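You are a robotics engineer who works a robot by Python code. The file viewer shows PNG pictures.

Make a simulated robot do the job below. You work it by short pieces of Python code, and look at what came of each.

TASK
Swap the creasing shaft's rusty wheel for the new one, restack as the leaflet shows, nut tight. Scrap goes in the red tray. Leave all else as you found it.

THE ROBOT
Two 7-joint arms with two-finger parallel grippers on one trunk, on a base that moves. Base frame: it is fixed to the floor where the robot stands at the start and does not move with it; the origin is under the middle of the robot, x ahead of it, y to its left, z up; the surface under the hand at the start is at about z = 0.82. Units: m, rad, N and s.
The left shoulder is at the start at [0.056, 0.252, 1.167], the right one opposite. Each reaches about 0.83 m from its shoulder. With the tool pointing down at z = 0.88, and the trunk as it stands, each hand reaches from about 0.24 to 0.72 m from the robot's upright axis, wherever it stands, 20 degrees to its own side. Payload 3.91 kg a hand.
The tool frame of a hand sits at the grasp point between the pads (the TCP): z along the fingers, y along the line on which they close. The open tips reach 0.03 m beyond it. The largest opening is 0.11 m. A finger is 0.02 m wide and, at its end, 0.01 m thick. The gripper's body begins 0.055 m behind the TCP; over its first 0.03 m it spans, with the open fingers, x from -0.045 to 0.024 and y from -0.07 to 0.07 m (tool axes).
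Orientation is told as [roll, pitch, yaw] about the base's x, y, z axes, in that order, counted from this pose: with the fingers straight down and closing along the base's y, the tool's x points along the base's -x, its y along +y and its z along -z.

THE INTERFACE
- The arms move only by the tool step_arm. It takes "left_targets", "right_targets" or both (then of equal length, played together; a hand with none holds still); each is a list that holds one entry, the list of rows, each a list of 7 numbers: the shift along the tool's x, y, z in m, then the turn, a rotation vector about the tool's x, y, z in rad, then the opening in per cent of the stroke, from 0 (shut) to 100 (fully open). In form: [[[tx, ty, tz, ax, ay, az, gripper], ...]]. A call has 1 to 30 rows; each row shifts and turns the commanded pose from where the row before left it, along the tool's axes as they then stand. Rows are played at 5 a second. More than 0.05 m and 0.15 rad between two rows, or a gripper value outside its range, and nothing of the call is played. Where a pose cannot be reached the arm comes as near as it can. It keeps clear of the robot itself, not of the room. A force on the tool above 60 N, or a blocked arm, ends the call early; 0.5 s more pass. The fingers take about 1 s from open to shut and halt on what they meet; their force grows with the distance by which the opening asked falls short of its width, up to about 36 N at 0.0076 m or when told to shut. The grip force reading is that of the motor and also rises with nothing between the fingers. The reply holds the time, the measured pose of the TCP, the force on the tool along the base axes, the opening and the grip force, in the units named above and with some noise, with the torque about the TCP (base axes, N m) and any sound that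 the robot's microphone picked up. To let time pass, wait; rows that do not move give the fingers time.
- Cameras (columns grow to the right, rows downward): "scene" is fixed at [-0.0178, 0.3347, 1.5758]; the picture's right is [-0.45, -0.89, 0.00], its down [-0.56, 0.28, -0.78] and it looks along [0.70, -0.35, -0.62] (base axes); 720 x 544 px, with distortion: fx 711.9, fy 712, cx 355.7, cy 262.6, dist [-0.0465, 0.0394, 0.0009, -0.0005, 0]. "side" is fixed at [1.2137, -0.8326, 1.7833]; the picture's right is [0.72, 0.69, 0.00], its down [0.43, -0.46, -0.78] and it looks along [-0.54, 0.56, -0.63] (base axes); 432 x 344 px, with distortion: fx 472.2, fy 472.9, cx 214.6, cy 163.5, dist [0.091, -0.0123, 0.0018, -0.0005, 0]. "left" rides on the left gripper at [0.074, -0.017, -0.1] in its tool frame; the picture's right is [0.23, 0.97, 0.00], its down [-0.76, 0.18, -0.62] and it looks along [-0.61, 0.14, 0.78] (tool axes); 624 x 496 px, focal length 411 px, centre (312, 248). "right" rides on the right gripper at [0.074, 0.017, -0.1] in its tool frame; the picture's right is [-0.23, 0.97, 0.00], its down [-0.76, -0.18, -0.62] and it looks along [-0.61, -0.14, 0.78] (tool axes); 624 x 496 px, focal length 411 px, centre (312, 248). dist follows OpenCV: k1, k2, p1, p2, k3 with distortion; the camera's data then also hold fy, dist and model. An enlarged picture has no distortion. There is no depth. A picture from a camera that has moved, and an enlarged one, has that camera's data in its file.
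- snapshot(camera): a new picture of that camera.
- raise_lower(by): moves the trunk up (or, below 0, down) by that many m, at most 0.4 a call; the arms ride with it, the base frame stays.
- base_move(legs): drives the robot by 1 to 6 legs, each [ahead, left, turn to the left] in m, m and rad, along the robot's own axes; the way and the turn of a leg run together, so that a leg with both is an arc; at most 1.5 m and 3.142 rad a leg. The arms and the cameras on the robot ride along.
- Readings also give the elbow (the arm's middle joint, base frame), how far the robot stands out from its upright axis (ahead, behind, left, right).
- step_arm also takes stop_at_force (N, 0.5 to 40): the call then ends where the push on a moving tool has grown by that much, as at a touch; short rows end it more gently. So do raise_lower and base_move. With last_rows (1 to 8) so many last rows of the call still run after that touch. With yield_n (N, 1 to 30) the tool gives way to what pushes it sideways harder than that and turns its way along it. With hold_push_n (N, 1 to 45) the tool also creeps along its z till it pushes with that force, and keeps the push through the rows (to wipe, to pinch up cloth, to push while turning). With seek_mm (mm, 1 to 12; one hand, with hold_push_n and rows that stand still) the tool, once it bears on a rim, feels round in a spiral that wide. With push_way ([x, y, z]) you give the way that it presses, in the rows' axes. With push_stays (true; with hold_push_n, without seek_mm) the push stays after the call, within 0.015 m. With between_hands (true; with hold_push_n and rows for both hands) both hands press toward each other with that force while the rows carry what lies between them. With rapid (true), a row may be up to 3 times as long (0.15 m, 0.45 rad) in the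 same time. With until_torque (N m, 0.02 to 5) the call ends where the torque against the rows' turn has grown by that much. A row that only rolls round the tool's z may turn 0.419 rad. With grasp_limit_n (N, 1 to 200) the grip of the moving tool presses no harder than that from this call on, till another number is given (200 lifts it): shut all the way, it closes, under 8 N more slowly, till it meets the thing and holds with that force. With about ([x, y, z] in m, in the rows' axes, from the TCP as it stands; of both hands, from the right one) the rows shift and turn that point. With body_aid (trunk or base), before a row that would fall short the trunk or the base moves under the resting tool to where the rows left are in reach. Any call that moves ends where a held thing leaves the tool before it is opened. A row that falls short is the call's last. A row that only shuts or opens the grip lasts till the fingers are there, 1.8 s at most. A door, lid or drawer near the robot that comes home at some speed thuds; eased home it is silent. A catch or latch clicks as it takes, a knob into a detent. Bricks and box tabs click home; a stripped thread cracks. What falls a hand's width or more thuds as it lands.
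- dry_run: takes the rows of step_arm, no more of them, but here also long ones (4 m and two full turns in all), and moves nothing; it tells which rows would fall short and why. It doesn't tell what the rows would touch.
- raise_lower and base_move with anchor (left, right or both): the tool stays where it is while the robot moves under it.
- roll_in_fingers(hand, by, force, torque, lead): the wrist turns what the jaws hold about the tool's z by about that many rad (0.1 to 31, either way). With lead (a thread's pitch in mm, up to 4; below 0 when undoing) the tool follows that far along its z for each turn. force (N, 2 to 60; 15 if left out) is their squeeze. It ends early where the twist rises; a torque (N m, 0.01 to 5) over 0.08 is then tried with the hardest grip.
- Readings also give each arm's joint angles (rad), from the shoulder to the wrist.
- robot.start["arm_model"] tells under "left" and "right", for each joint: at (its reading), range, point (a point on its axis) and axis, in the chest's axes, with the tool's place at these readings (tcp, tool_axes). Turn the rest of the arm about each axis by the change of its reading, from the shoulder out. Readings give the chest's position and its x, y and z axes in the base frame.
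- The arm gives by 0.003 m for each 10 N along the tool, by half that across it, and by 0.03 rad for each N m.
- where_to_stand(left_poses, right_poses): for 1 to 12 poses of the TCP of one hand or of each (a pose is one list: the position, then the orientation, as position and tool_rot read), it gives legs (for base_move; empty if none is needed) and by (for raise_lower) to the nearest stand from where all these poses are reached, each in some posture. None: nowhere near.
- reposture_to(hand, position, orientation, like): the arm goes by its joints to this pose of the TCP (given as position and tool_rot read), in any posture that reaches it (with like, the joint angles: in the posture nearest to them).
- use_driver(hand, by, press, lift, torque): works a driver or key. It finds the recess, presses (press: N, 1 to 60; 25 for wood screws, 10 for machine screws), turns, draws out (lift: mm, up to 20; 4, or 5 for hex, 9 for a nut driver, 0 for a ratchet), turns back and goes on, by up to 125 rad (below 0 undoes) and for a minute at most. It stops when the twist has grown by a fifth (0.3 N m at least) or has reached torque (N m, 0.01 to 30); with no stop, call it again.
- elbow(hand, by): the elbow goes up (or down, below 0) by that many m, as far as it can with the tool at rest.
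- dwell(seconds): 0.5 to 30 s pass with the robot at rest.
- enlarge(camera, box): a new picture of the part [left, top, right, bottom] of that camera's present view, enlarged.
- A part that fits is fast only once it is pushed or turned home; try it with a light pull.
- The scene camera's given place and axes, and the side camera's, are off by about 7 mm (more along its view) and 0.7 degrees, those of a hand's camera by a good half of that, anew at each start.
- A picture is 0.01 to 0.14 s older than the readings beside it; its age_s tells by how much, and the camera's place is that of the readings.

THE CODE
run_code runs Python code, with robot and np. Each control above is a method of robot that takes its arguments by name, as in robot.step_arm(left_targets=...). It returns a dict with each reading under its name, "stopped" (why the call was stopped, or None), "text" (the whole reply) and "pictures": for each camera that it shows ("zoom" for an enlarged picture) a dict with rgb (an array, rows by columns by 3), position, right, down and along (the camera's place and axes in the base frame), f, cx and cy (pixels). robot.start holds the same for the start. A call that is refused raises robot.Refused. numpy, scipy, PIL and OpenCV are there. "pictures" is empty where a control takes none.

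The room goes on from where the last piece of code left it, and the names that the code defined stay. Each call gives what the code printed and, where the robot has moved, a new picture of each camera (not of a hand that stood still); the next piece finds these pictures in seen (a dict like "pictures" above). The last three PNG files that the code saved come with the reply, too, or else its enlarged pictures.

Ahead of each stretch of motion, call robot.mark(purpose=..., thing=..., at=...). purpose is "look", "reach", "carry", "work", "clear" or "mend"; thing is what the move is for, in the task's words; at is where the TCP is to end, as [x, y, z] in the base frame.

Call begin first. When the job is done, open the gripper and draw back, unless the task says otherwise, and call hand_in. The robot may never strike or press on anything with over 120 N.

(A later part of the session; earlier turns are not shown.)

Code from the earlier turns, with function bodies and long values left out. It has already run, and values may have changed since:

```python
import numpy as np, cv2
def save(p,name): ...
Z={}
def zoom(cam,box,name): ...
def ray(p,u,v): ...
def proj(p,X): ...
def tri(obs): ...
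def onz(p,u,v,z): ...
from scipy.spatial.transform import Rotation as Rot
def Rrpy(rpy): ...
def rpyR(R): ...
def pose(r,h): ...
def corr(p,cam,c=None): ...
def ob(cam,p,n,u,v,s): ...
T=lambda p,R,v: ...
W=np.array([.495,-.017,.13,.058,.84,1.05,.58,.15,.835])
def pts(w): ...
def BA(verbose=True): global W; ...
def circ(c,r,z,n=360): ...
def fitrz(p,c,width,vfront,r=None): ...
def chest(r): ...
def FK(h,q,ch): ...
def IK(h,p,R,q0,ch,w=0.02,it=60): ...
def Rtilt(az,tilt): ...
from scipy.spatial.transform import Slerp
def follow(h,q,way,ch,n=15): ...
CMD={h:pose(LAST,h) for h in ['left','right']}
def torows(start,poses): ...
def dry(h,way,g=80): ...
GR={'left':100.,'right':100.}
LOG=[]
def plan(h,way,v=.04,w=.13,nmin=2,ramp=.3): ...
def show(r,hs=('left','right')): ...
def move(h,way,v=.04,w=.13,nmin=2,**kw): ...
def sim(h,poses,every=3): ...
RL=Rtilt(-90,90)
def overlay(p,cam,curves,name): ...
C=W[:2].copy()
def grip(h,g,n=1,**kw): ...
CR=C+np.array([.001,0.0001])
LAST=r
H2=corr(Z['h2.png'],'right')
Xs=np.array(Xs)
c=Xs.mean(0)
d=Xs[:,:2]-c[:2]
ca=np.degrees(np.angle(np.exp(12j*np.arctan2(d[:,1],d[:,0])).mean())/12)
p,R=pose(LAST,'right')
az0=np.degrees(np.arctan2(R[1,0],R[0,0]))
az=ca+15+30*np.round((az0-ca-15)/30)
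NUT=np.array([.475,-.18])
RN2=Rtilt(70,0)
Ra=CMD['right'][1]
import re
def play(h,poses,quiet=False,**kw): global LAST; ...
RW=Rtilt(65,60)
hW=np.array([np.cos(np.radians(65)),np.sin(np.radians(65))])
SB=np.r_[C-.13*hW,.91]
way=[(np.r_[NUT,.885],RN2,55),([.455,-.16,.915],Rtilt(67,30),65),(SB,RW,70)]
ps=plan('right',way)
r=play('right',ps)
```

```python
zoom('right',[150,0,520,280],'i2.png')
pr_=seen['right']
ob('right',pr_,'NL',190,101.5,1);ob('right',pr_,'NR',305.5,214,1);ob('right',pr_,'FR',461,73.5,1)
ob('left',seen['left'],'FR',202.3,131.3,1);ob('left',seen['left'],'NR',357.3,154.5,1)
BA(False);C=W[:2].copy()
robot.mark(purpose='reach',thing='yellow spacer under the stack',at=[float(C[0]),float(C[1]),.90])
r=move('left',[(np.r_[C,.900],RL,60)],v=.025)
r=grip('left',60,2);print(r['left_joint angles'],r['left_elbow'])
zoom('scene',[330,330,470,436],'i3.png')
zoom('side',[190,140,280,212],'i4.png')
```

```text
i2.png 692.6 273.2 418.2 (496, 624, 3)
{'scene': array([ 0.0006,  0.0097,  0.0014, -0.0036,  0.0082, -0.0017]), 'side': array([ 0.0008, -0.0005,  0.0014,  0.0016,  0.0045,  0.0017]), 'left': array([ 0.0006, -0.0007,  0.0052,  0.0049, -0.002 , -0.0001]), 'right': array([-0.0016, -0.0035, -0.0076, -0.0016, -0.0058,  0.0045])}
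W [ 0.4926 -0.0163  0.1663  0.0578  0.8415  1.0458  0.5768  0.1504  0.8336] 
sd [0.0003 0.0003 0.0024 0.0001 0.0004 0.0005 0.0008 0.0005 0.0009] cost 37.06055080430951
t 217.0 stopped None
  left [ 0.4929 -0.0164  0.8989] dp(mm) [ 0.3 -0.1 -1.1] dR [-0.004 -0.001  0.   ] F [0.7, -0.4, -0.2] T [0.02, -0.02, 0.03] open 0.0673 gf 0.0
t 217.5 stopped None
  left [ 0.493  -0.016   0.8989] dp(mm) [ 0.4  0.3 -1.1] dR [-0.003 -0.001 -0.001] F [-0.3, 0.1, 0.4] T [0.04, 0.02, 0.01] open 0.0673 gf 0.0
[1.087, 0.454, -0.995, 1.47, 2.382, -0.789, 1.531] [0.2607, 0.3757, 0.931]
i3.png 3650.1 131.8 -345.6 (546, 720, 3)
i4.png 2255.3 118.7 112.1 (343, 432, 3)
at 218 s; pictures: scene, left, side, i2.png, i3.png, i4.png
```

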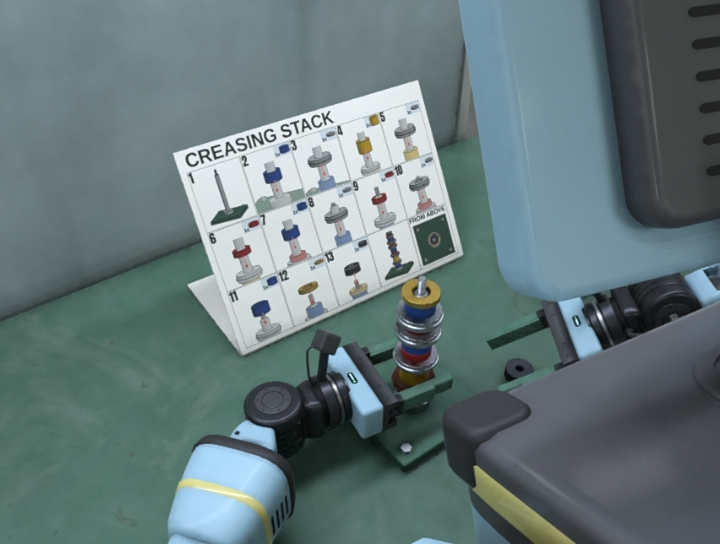

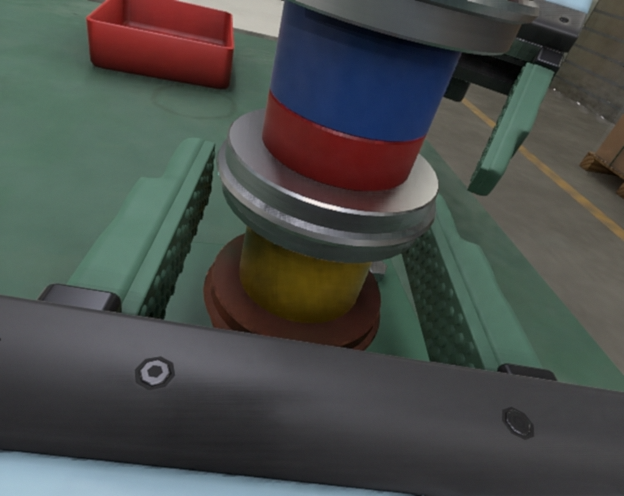

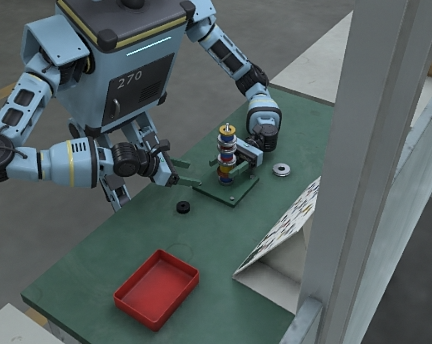

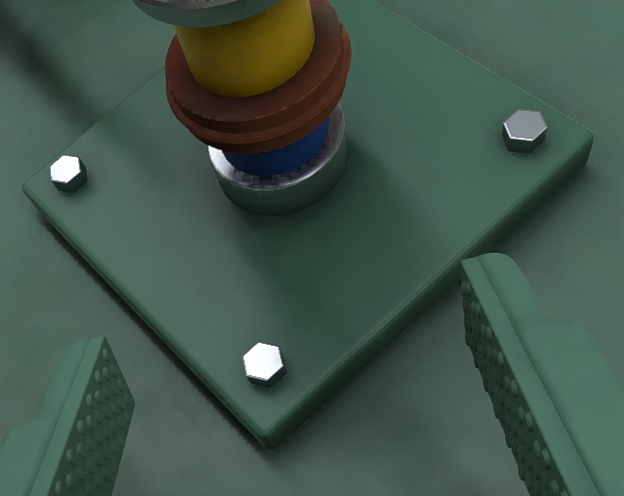

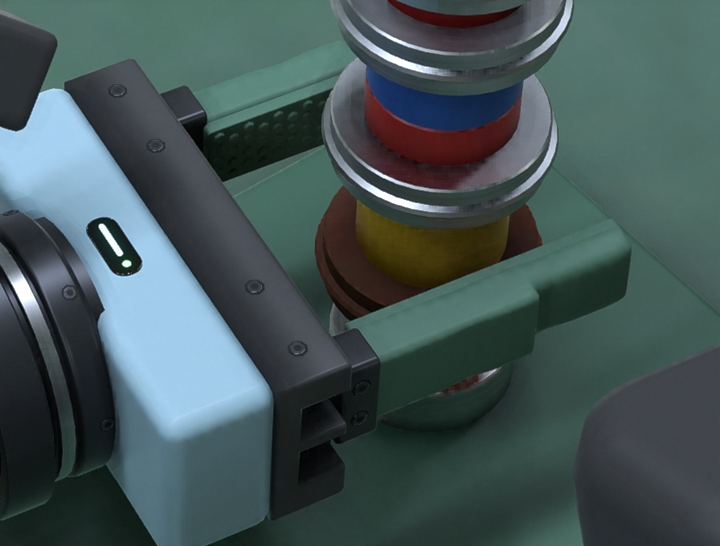

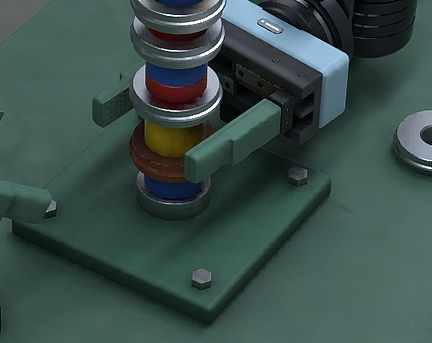

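```python
def fingers(r,h):
    p,R=pose(r,h);o=r[h+'_opening']/2
    return [np.array([T(p,R,[a,s*o,z]) for a,z in [(.01,-.04),(.01,.03),(-.01,.03),(-.01,-.04)]]) for s in(-1,1)]
cur=fingers(LAST,'left')+[circ(C,.027,.884),circ(C,.027,.914),circ(C,.019,.928),circ(C,.019,.940)]
overlay(Z['i3.png'],'scene',cur,'o1.png');overlay(seen['left'],'left',cur,'o2.png');overlay(Z['i4.png'],'side',cur,'o3.png')
```

```text
at 218 s; pictures: o1.png, o2.png, o3.png
```

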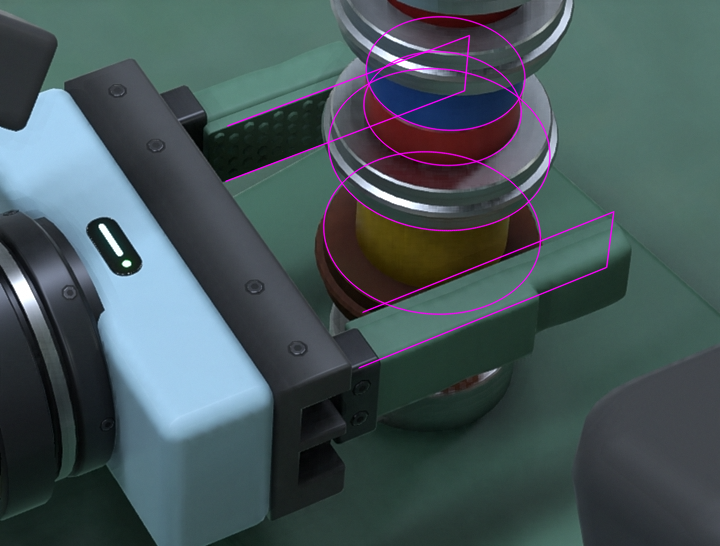

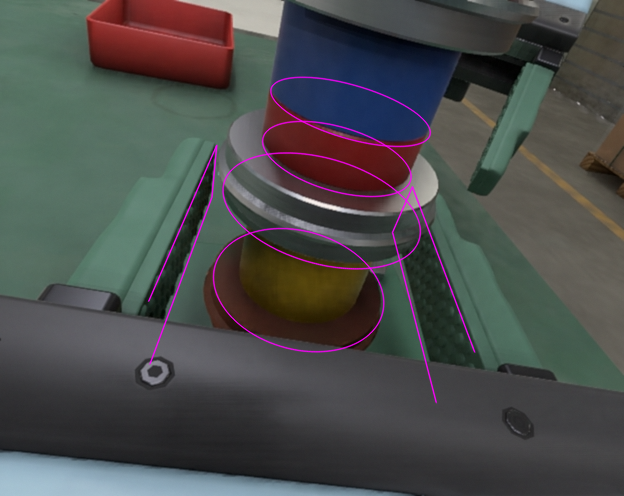

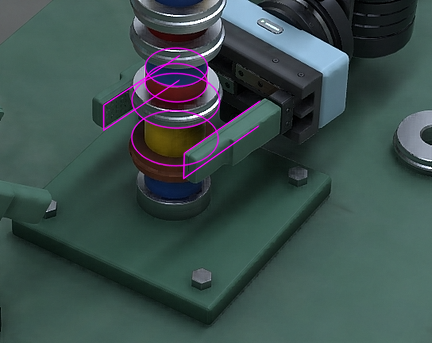

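```python
r=play('left',[(np.r_[C,.9015],RL,52),(np.r_[C,.902],RL,42),(np.r_[C,.902],RL,36),(np.r_[C,.902],RL,0),(np.r_[C,.902],RL,0),(np.r_[C,.902],RL,0),(np.r_[C,.902],RL,0)],grasp_limit_n=200)
print(r.get('left_mean force'))
zoom('scene',[330,265,490,436],'i3.png')
```

```text
t 219.4 stopped None
  left [ 0.494  -0.0167  0.9013] dp(mm) [ 1.4 -0.4 -0.7] dR [-0.001  0.    -0.003] F [-1.1, -0.9, -0.3] T [0.03, 0.03, -0.04] open 0.0363 gf 35.9
[-0.87, 0.06, 0.05]
i3.png 2266.4 186.2 -7.7 (546, 720, 3)
at 219 s; pictures: scene, left, side, i3.png
```

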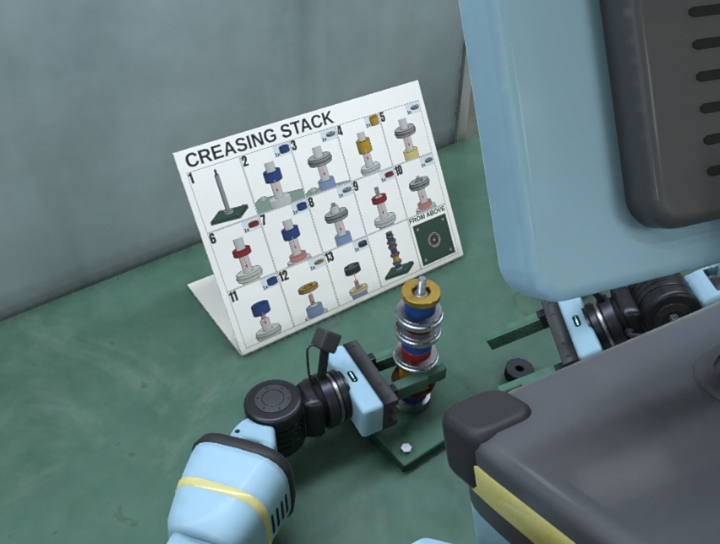

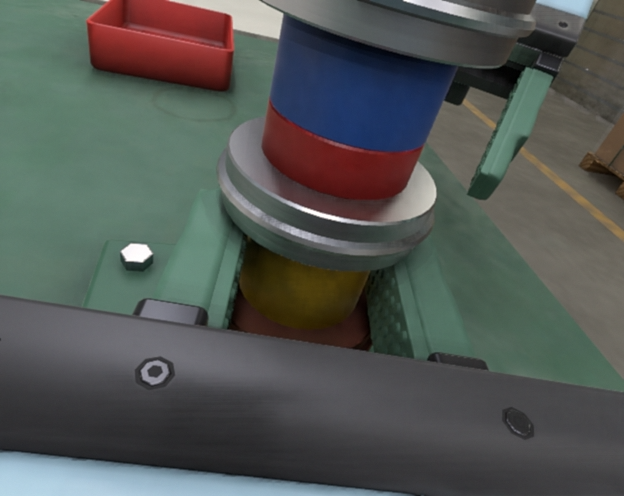

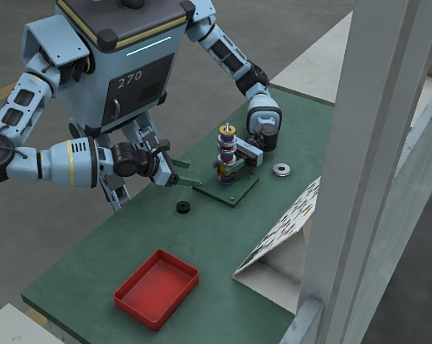

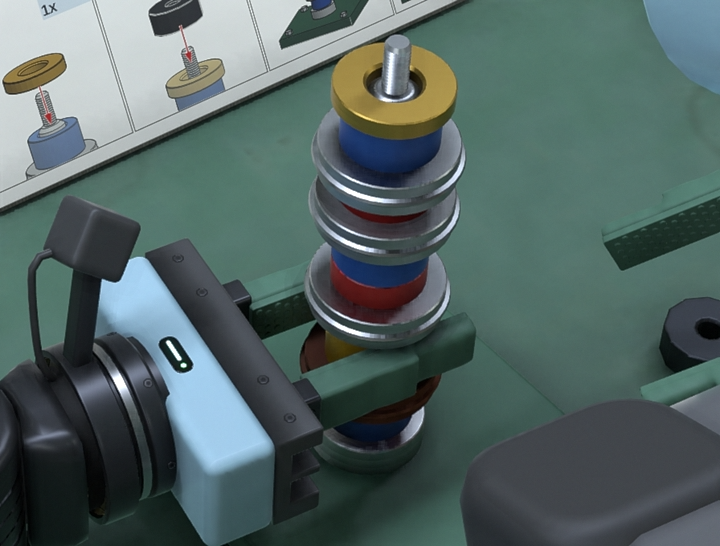

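```python
RG=LAST;PG=dict(seen)
robot.mark(purpose='carry',thing='stack above the rusty wheel',at=[.48,.33,1.08])
r=move('left',[(np.r_[C,.975],RL,0)],v=.006,stop_at_force=25);print(r['left_joint angles'],r['chest position'])
zoom('scene',[330,195,490,406],'i3.png')
```

```text
t 223.1 stopped None
  left [ 0.4936 -0.016   0.9732] dp(mm) [ 1.   0.3 -1.8] dR [ 0.    -0.    -0.003] F [-2.6, 2.4, -9.5] T [0.03, -0.02, -0.03] open 0.0363 gf 35.9
[1.211, 0.525, -1.031, 1.632, 2.37, -0.691, 1.724] [0.0387, 0.001, 1.1688]
i3.png 1838.7 219.1 174.9 (546, 720, 3)
at 223 s; pictures: scene, left, side, i3.png
```

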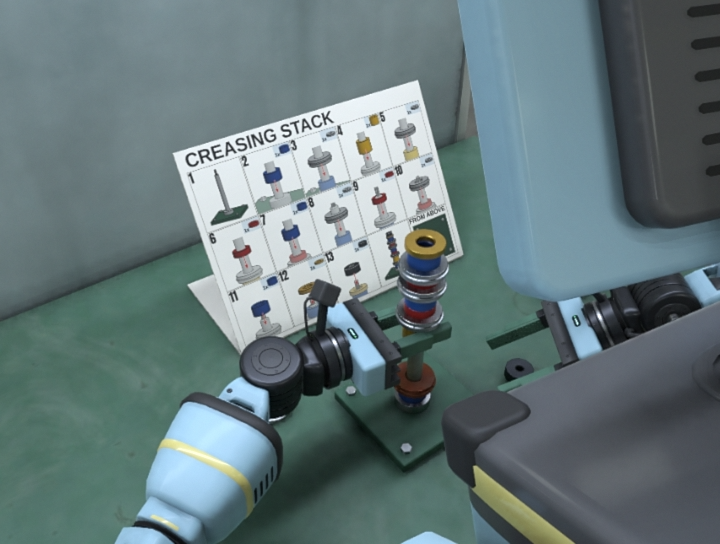

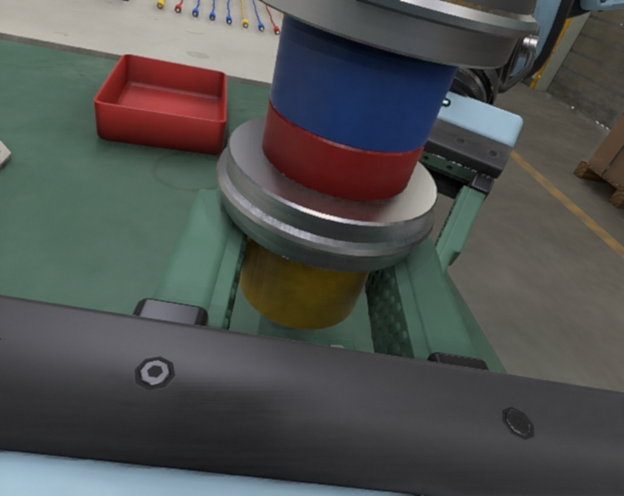

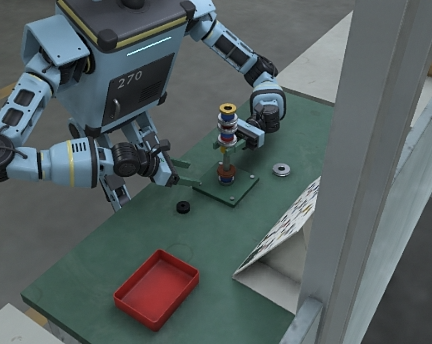

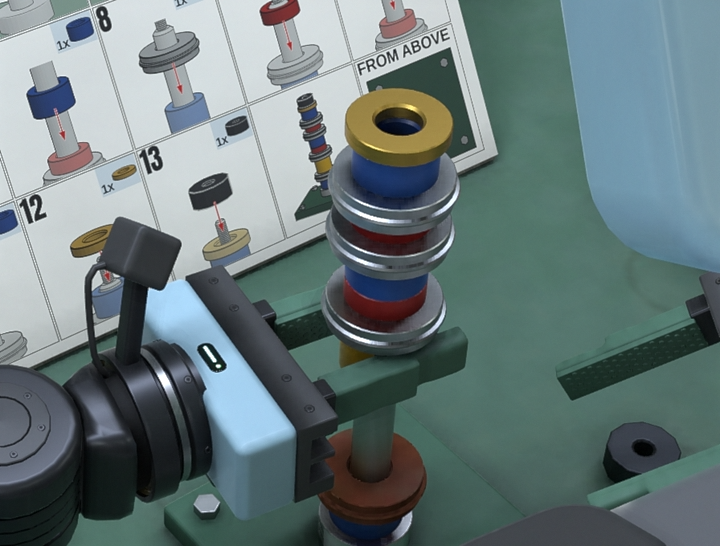

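```python
CL=C+np.array([-.0004,.0003])
r=move('left',[(np.r_[CL,.99],RL,0),(np.r_[CL,1.082],RL,0)],v=.006,stop_at_force=25);print(r['left_joint angles'],r['chest position'])
RUP=LAST
zoom('scene',[350,130,510,340],'i3.png');zoom('side',[185,55,285,150],'i4.png')
```

```text
t 228.4 stopped None
  left [ 0.4941 -0.0161  1.0789] dp(mm) [ 1.9 -0.1 -3.1] dR [-0.002  0.     0.001] F [-0.8, -1.0, -9.1] T [0.03, -0.02, 0.0] open 0.0363 gf 36.4
[1.428, 0.592, -1.066, 1.775, 2.358, -0.6, 1.993] [0.039, 0.0008, 1.1692]
i3.png 1846.0 166.3 345.2 (546, 720, 3)
i4.png 1715.7 142.0 392.0 (343, 432, 3)
at 228 s; pictures: scene, left, side, i3.png, i4.png
```

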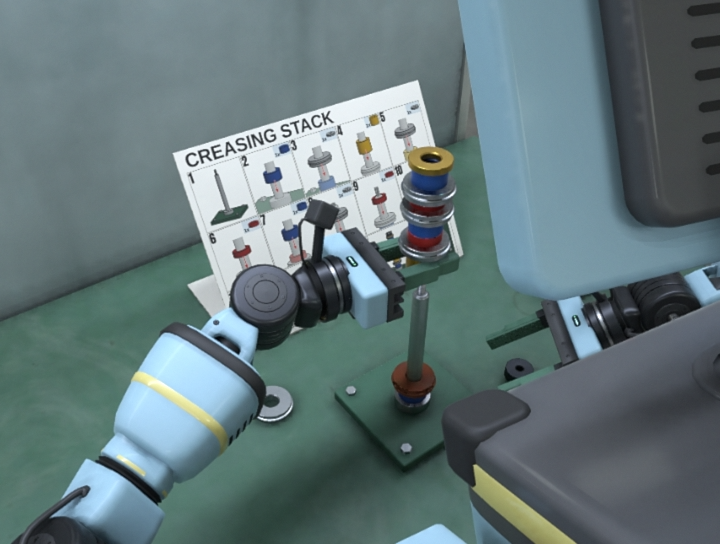

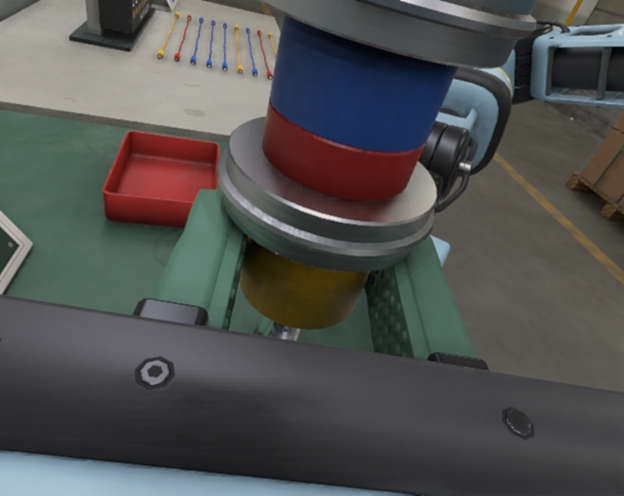

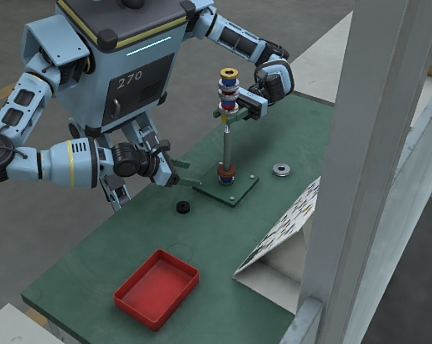

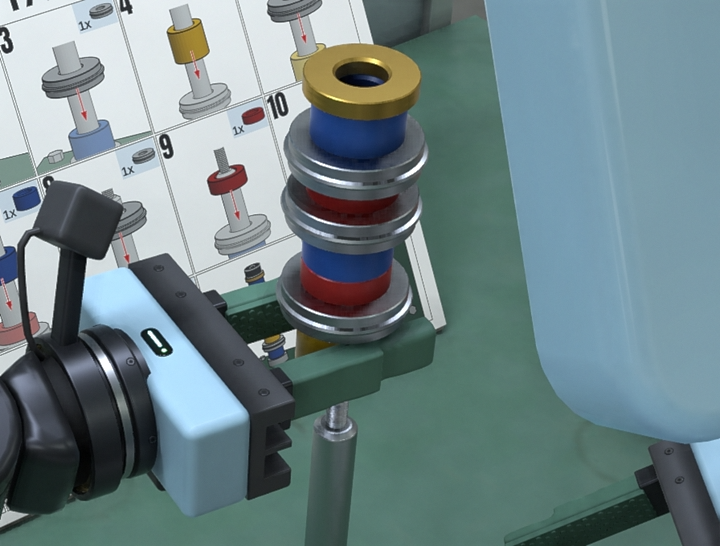

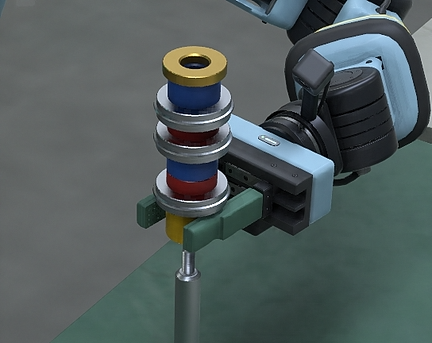

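```python
def glide(h,p1,R1=None,g=None,n=30):
    p0,Ra=CMD[h];R1=Ra if R1 is None else R1;g=GR[h] if g is None else g
    sl=Slerp([0,1],Rot.from_matrix([Ra,R1]));s=np.arange(1,n+1)/n;s=s*s*(3-2*s)
    return [(p0+(np.array(p1)-p0)*x,sl(x).as_matrix(),g) for x in s]
HOLD=np.array([.485,.32,1.082])
ps=glide('left',HOLD);sim('left',ps,6)
print(robot.dry_run(left_targets=[torows(CMD['left'],ps)])['text'])
r=play('left',ps);print(r['left_joint angles'],r['chest position'])
```

```text
0 [ 0.492 -0.015  1.082] q [ 1.44  0.6  -1.07  1.78  2.36 -0.59  2.01] e0.000 elb [0.31 0.42 1.02] wr [0.49 0.18 1.08] tipz 1.072 tip-shaft 0.030
6 [0.491 0.03  1.082] q [ 1.39  0.69 -1.    1.81  2.41 -0.68  1.97] e0.000 elb [0.29 0.45 1.02] wr [0.49 0.22 1.08] tipz 1.072 tip-shaft 0.019
12 [0.489 0.119 1.082] q [ 1.28  0.86 -0.84  1.81  2.53 -0.86  1.88] e0.000 elb [0.25 0.49 1.02] wr [0.49 0.31 1.08] tipz 1.072 tip-shaft 0.105
18 [0.487 0.218 1.082] q [ 1.17  1.01 -0.68  1.72  2.66 -1.1   1.79] e0.000 elb [0.21 0.52 1.03] wr [0.49 0.41 1.08] tipz 1.072 tip-shaft 0.204
24 [0.486 0.295 1.082] q [ 1.11  1.09 -0.59  1.58  2.73 -1.3   1.73] e0.000 elb [0.18 0.54 1.05] wr [0.49 0.49 1.08] tipz 1.072 tip-shaft 0.281
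29 [0.485 0.32  1.082] q [ 1.1   1.11 -0.56  1.52  2.74 -1.37  1.71] e0.000 elb [0.18 0.54 1.05] wr [0.48 0.51 1.08] tipz 1.072 tip-shaft 0.306
every row is in reach
t 234.5 stopped None
  left [0.4865 0.3215 1.0797] dp(mm) [ 1.5  1.5 -2.3] dR [-0.003 -0.     0.   ] F [0.0, -0.4, -9.7] T [0.01, -0.05, 0.01] open 0.0363 gf 36.5
[0.977, 0.955, -0.279, 1.508, 2.552, -1.463, 1.859] [0.0391, 0.0012, 1.1687]
at 235 s; pictures: scene, left, side
```

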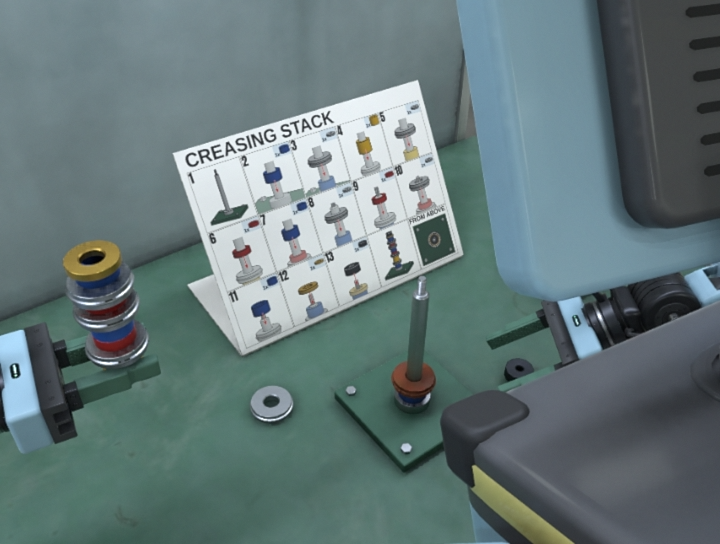

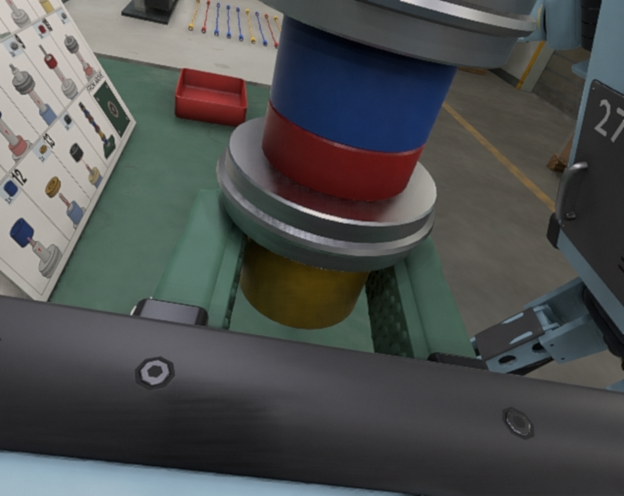

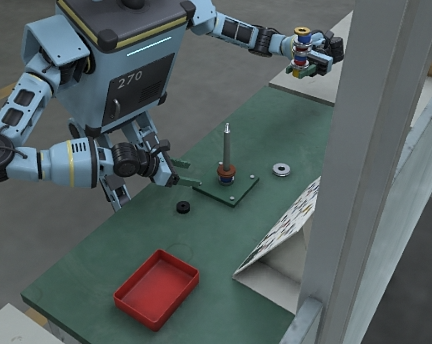

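```python
RH=LAST;PH=dict(seen)
print([onz(corr(seen['left'],'left'),*uv,.86)[:2] for uv in [(181,69),(245,79),(246,97),(176,88)]])
PRU=np.r_[C,.8775]-.019*RW[:,2]
robot.mark(purpose='reach',thing='rusty wheel',at=[float(v) for v in PRU])
ps=plan('right',[(PRU+np.r_[-.04*hW,.006],RW,70),(PRU,RW,66)],v=.025);sim('right',ps,2)
r=play('right',ps)
r=play('right',[(PRU,RW,g) for g in(55,0,0,0,0)],grasp_limit_n=200);print(r.get('right_mean force'),r['right_joint angles']);show(r,('left',))
RRU=r
zoom('scene',[360,265,540,436],'i3.png');zoom('side',[150,110,270,210],'i4.png')
```

```text
[array([ 0.7162, -0.4885]), array([ 0.5863, -0.5211]), array([ 0.5702, -0.4119]), array([ 0.6974, -0.3749])]
0 [ 0.439 -0.131  0.909] q [ 1.38  1.1  -1.39  2.18 -1.89  0.38 -0.14] e0.000 elb [ 0.2  -0.53  1.06] wr [ 0.37 -0.28  1.  ] tipz 0.885 tip-shaft 0.107
2 [ 0.452 -0.103  0.901] q [ 1.36  1.   -1.37  2.13 -2.01  0.41 -0.04] e0.000 elb [ 0.23 -0.51  1.04] wr [ 0.38 -0.25  1.  ] tipz 0.878 tip-shaft 0.081
4 [ 0.471 -0.062  0.892] q [ 1.34  0.85 -1.35  2.04 -2.11  0.47  0.05] e0.000 elb [ 0.25 -0.48  1.02] wr [ 0.4  -0.21  0.99] tipz 0.868 tip-shaft 0.052
6 [ 0.484 -0.035  0.887] q [ 1.34  0.75 -1.34  1.97 -2.15  0.5   0.08] e0.000 elb [ 0.27 -0.46  1.01] wr [ 0.41 -0.18  0.98] tipz 0.864 tip-shaft 0.047
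7 [ 0.486 -0.031  0.887] q [ 1.34  0.74 -1.34  1.96 -2.16  0.5   0.08] e0.000 elb [ 0.27 -0.45  1.01] wr [ 0.42 -0.18  0.98] tipz 0.863 tip-shaft 0.047
t 236.6 stopped None
  right [ 0.4868 -0.031   0.8862] dp(mm) [ 1.1  0.2 -0.8] dR [0.001 0.003 0.004] F [0.1, -0.7, -1.2] T [-0.02, 0.05, -0.01] open 0.073 gf 0.1
t 238.1 stopped None
  right [ 0.4867 -0.0308  0.8861] dp(mm) [ 1.   0.4 -0.9] dR [-0.002 -0.     0.001] F [1.3, 1.5, 0.9] T [0.05, 0.09, -0.01] open 0.0575 gf 36.3
[0.23, 0.55, 0.15] [1.335, 0.726, -1.333, 1.948, -2.155, 0.499, 0.066]
t 238.1 stopped None
  left [0.4865 0.3215 1.0793] dp(mm) [ 1.5  1.5 -2.7] dR [-0.003  0.    -0.001] F [0.2, 0.1, -9.2] T [0.03, -0.02, 0.01] open 0.0363 gf 36.3
i3.png 2264.2 58.3 -7.7 (546, 720, 3)
i4.png 1624.5 231.5 183.5 (343, 432, 3)
at 238 s; pictures: scene, right, left, side, i3.png, i4.png
```

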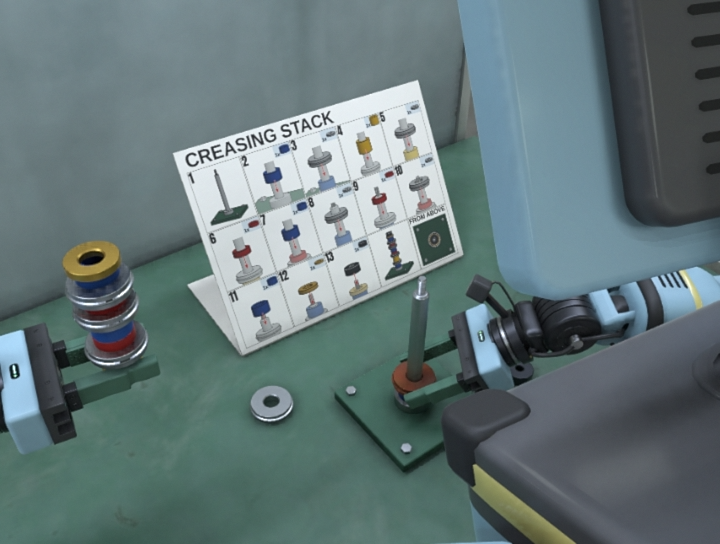

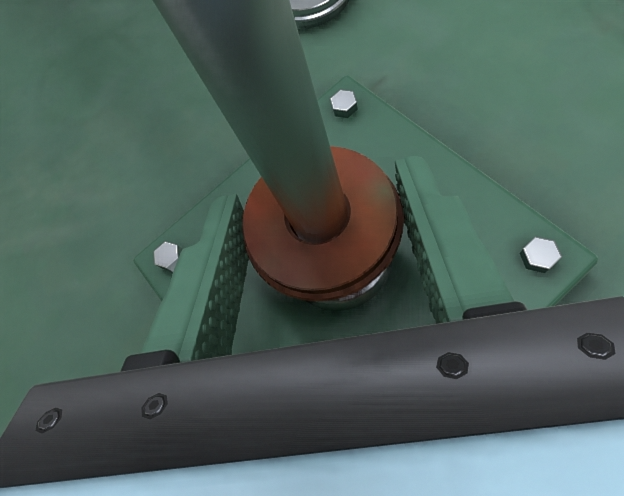

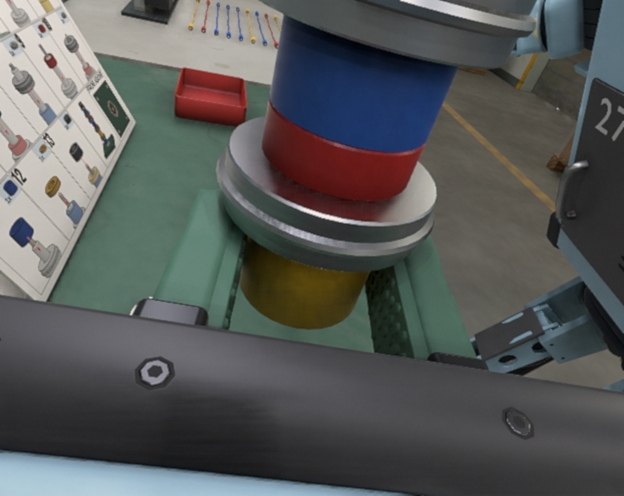

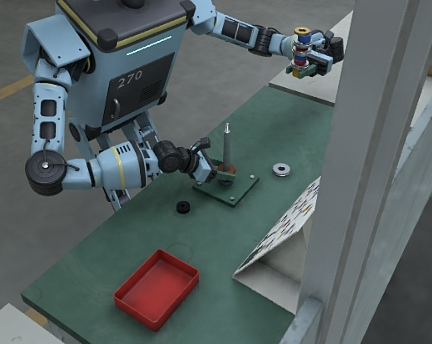

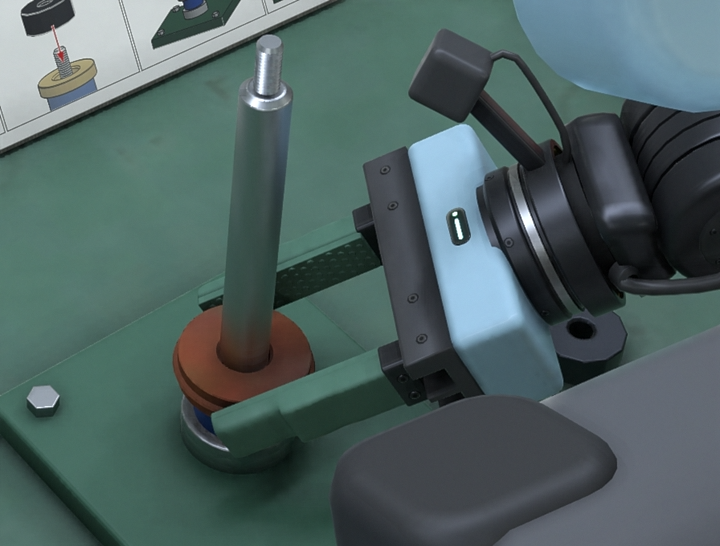

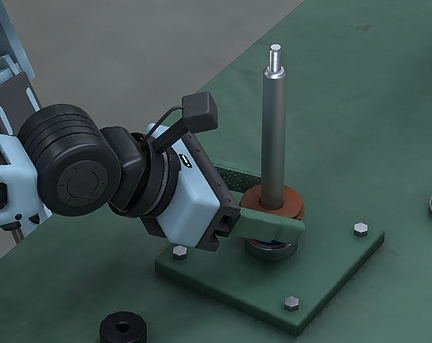

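```python
PRG=dict(seen)
robot.mark(purpose='carry',thing='rusty wheel',at=[.63,-.42,.86])
r=move('right',[(PRU+[0,0,.192],RW,0)],v=.008,stop_at_force=15);print(r['right_joint angles']);show(r,('left',))
RRT=r
zoom('scene',[370,200,510,320],'i3.png')
```

```text
t 246.6 stopped None
  right [ 0.4865 -0.0278  1.0796] dp(mm) [0.8 3.4 0.6] dR [ 0.    -0.001 -0.001] F [0.8, -0.2, -2.0] T [-0.03, -0.01, 0.05] open 0.0575 gf 36.1
[1.684, 0.744, -1.171, 2.112, -1.881, 0.815, 0.232]
t 246.6 stopped None
  left [0.4873 0.3205 1.0799] dp(mm) [ 2.3  0.5 -2.1] dR [-0.002  0.    -0.003] F [0.5, 0.5, -9.0] T [-0.01, -0.02, 0.0] open 0.0363 gf 35.6
i3.png 3233.9 -24.2 285.0 (546, 720, 3)
at 247 s; pictures: scene, right, left, side, i3.png
```

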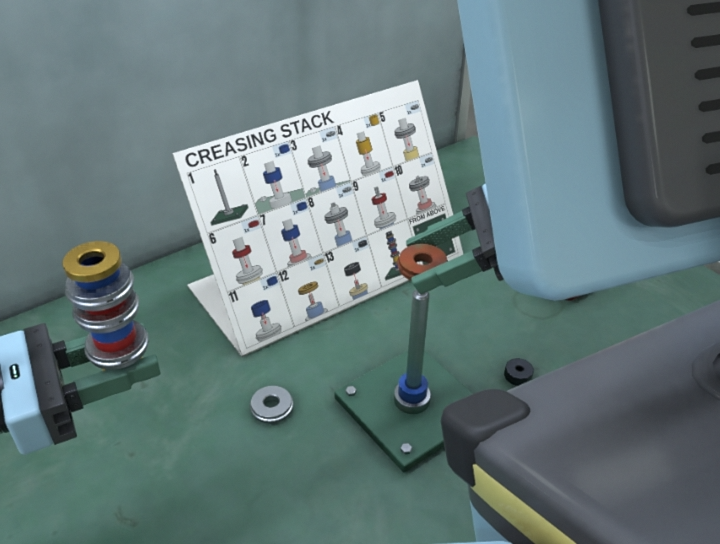

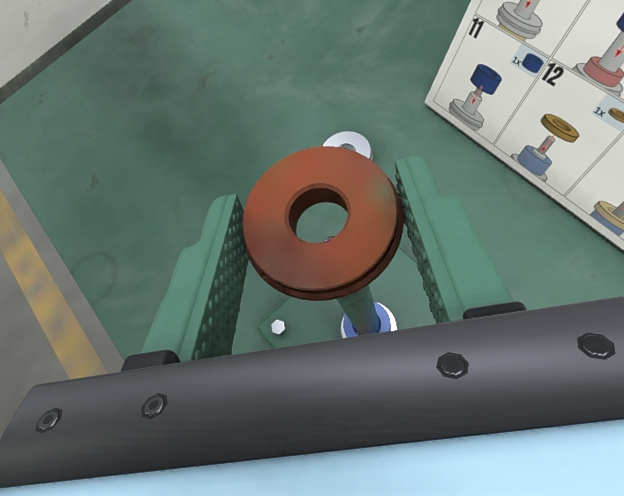

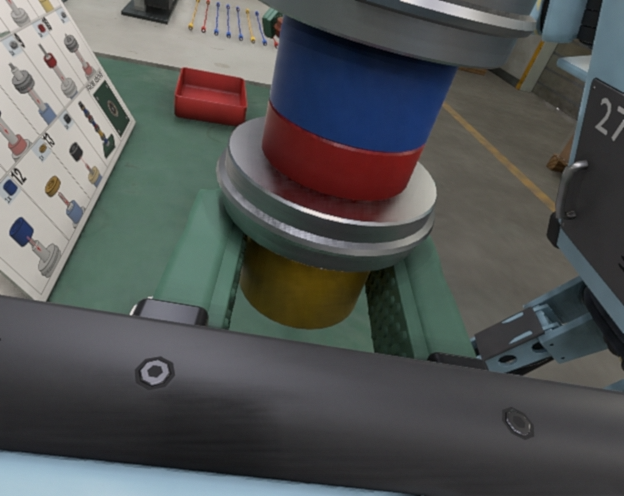

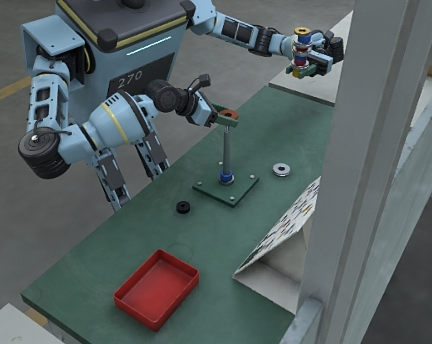

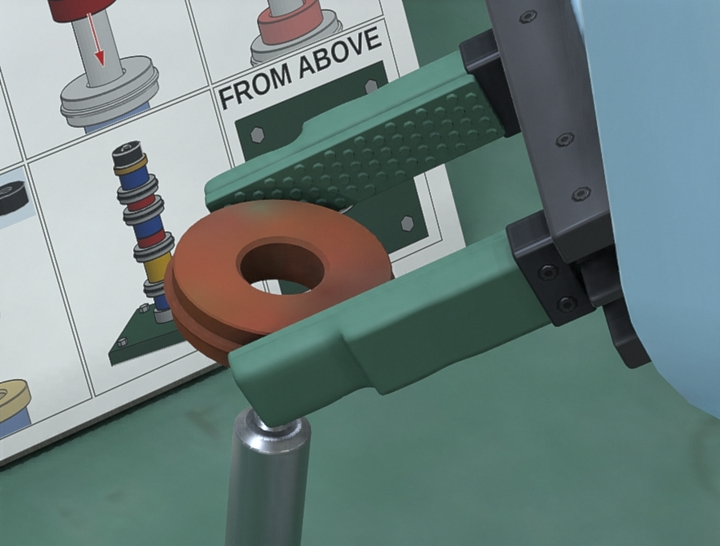

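```python
RT=Rtilt(15,33)
PT=np.array([.643,-.42,.842])-.019*RT[:,2]
way=[([.515,-.12,1.08],Rtilt(55,56),0),([.605,-.37,.985],Rtilt(22,37),0),(PT+[0,0,.07],RT,0)]
ps=plan('right',way,v=.032,w=.1);sim('right',ps,3)
print(robot.dry_run(right_targets=[torows(CMD['right'],ps)])['text'])
r=play('right',ps);show(r,('left',))
zoom('side',[80,195,240,340],'i4.png')
```

```text
0 [ 0.487 -0.036  1.079] q [ 1.68  0.77 -1.17  2.12 -1.88  0.82  0.23] e0.000 elb [ 0.31 -0.46  1.1 ] wr [ 0.42 -0.18  1.17] tipz 1.055 tip-shaft 0.006
3 [ 0.51  -0.105  1.08 ] q [ 1.69  0.91 -1.14  2.12 -1.82  0.85  0.22] e0.000 elb [ 0.28 -0.5   1.11] wr [ 0.42 -0.24  1.18] tipz 1.055 tip-shaft 0.063
6 [ 0.539 -0.191  1.07 ] q [ 1.7   1.06 -1.13  2.06 -1.77  0.91  0.2 ] e0.000 elb [ 0.24 -0.53  1.12] wr [ 0.44 -0.3   1.19] tipz 1.044 tip-shaft 0.158
9 [ 0.567 -0.274  1.04 ] q [ 1.68  1.13 -1.15  1.94 -1.78  0.97  0.19] e0.000 elb [ 0.22 -0.54  1.12] wr [ 0.46 -0.35  1.17] tipz 1.011 tip-shaft 0.251
12 [ 0.596 -0.351  0.998] q [ 1.66  1.14 -1.19  1.75 -1.8   1.    0.18] e0.000 elb [ 0.22 -0.54  1.12] wr [ 0.49 -0.4   1.15] tipz 0.968 tip-shaft 0.338
15 [ 0.626 -0.411  0.943] q [ 1.62  1.08 -1.23  1.51 -1.82  0.98  0.13] e0.000 elb [ 0.23 -0.53  1.11] wr [ 0.52 -0.44  1.1 ] tipz 0.913 tip-shaft 0.407
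17 [ 0.633 -0.423  0.928] q [ 1.61  1.06 -1.24  1.45 -1.82  0.97  0.11] e0.000 elb [ 0.23 -0.53  1.1 ] wr [ 0.53 -0.45  1.09] tipz 0.897 tip-shaft 0.421
every row is in reach
t 250.7 stopped None
  right [ 0.6339 -0.4198  0.9268] dp(mm) [ 0.9  2.9 -1.1] dR [ 0.002 -0.002  0.006] F [-0.2, -0.3, -2.0] T [-0.01, 0.03, -0.02] open 0.0575 gf 36.0
t 250.7 stopped None
  left [0.4873 0.3205 1.08  ] dp(mm) [ 2.3  0.5 -2. ] dR [-0.002  0.     0.001] F [0.3, 0.2, -9.5] T [0.03, -0.01, -0.01] open 0.0363 gf 36.1
i4.png 1135.5 345.8 -74.9 (343, 432, 3)
at 251 s; pictures: scene, right, left, side, i4.png
```

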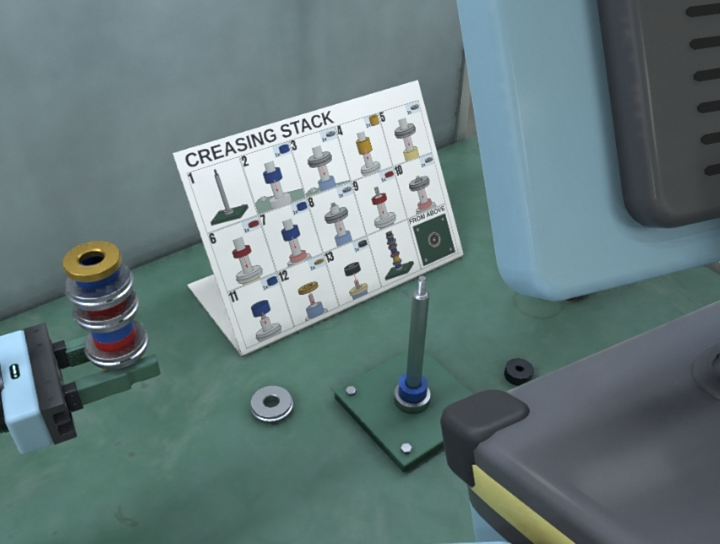

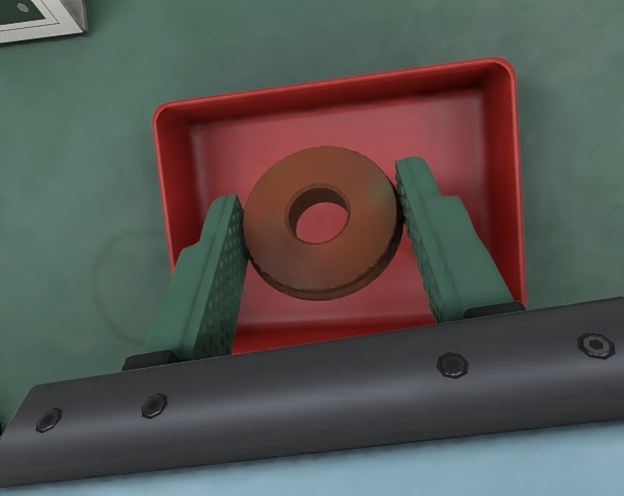

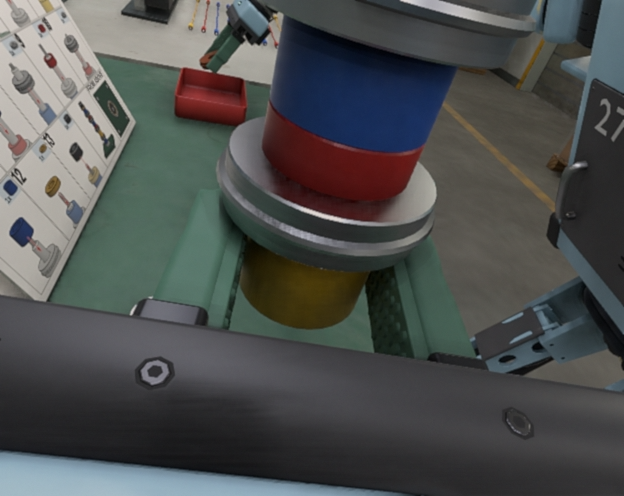

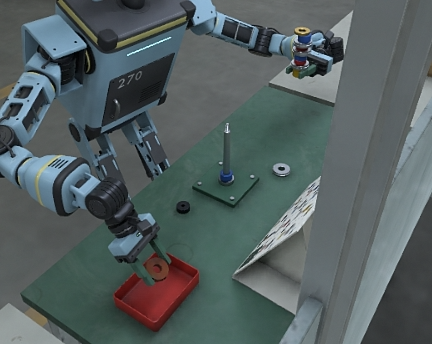

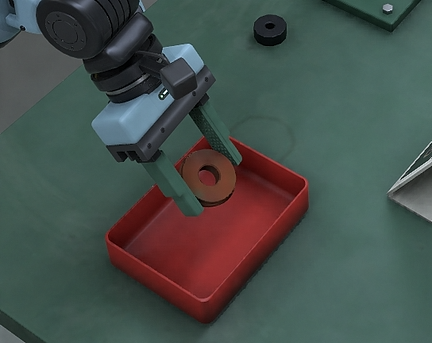

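```python
print([onz(corr(seen['right'],'right'),*uv,.86)[:2] for uv in [(153,105),(513,55)]])
r=move('right',[(PT+[0,0,.014],RT,0)],v=.02)
r=move('right',[(PT+[0,0,-.008],RT,0)],v=.004,stop_at_force=4)
zoom('side',[80,195,240,340],'i4.png')
```

```text
[array([ 0.6885, -0.324 ]), array([ 0.716 , -0.4902])]
t 252.8 stopped None
  right [ 0.6327 -0.4197  0.8727] dp(mm) [-0.3  3.   0.8] dR [ 0.002 -0.002  0.006] F [-0.8, -0.2, -2.4] T [-0.02, 0.02, 0.01] open 0.0575 gf 36.0
stopped in row 9 (right hand): the force on the tool changed by as much as was asked; the commanded pose now lies on the row's line, as far along as the tool got
t 255.1 stopped stopped in row 9 (right hand): the force on the tool changed by as much as was asked; the commanded pose now lies on the row's line, as far along as the tool got
  right [ 0.6345 -0.4199  0.8556] dp(mm) [1.5 2.8 0. ] dR [ 0.003 -0.003  0.007] F [-0.6, -0.8, -2.0] T [0.02, -0.02, 0.01] open 0.0574 gf 35.9
i4.png 1135.5 345.8 -74.9 (343, 432, 3)
at 255 s; pictures: scene, right, left, side, i4.png
```

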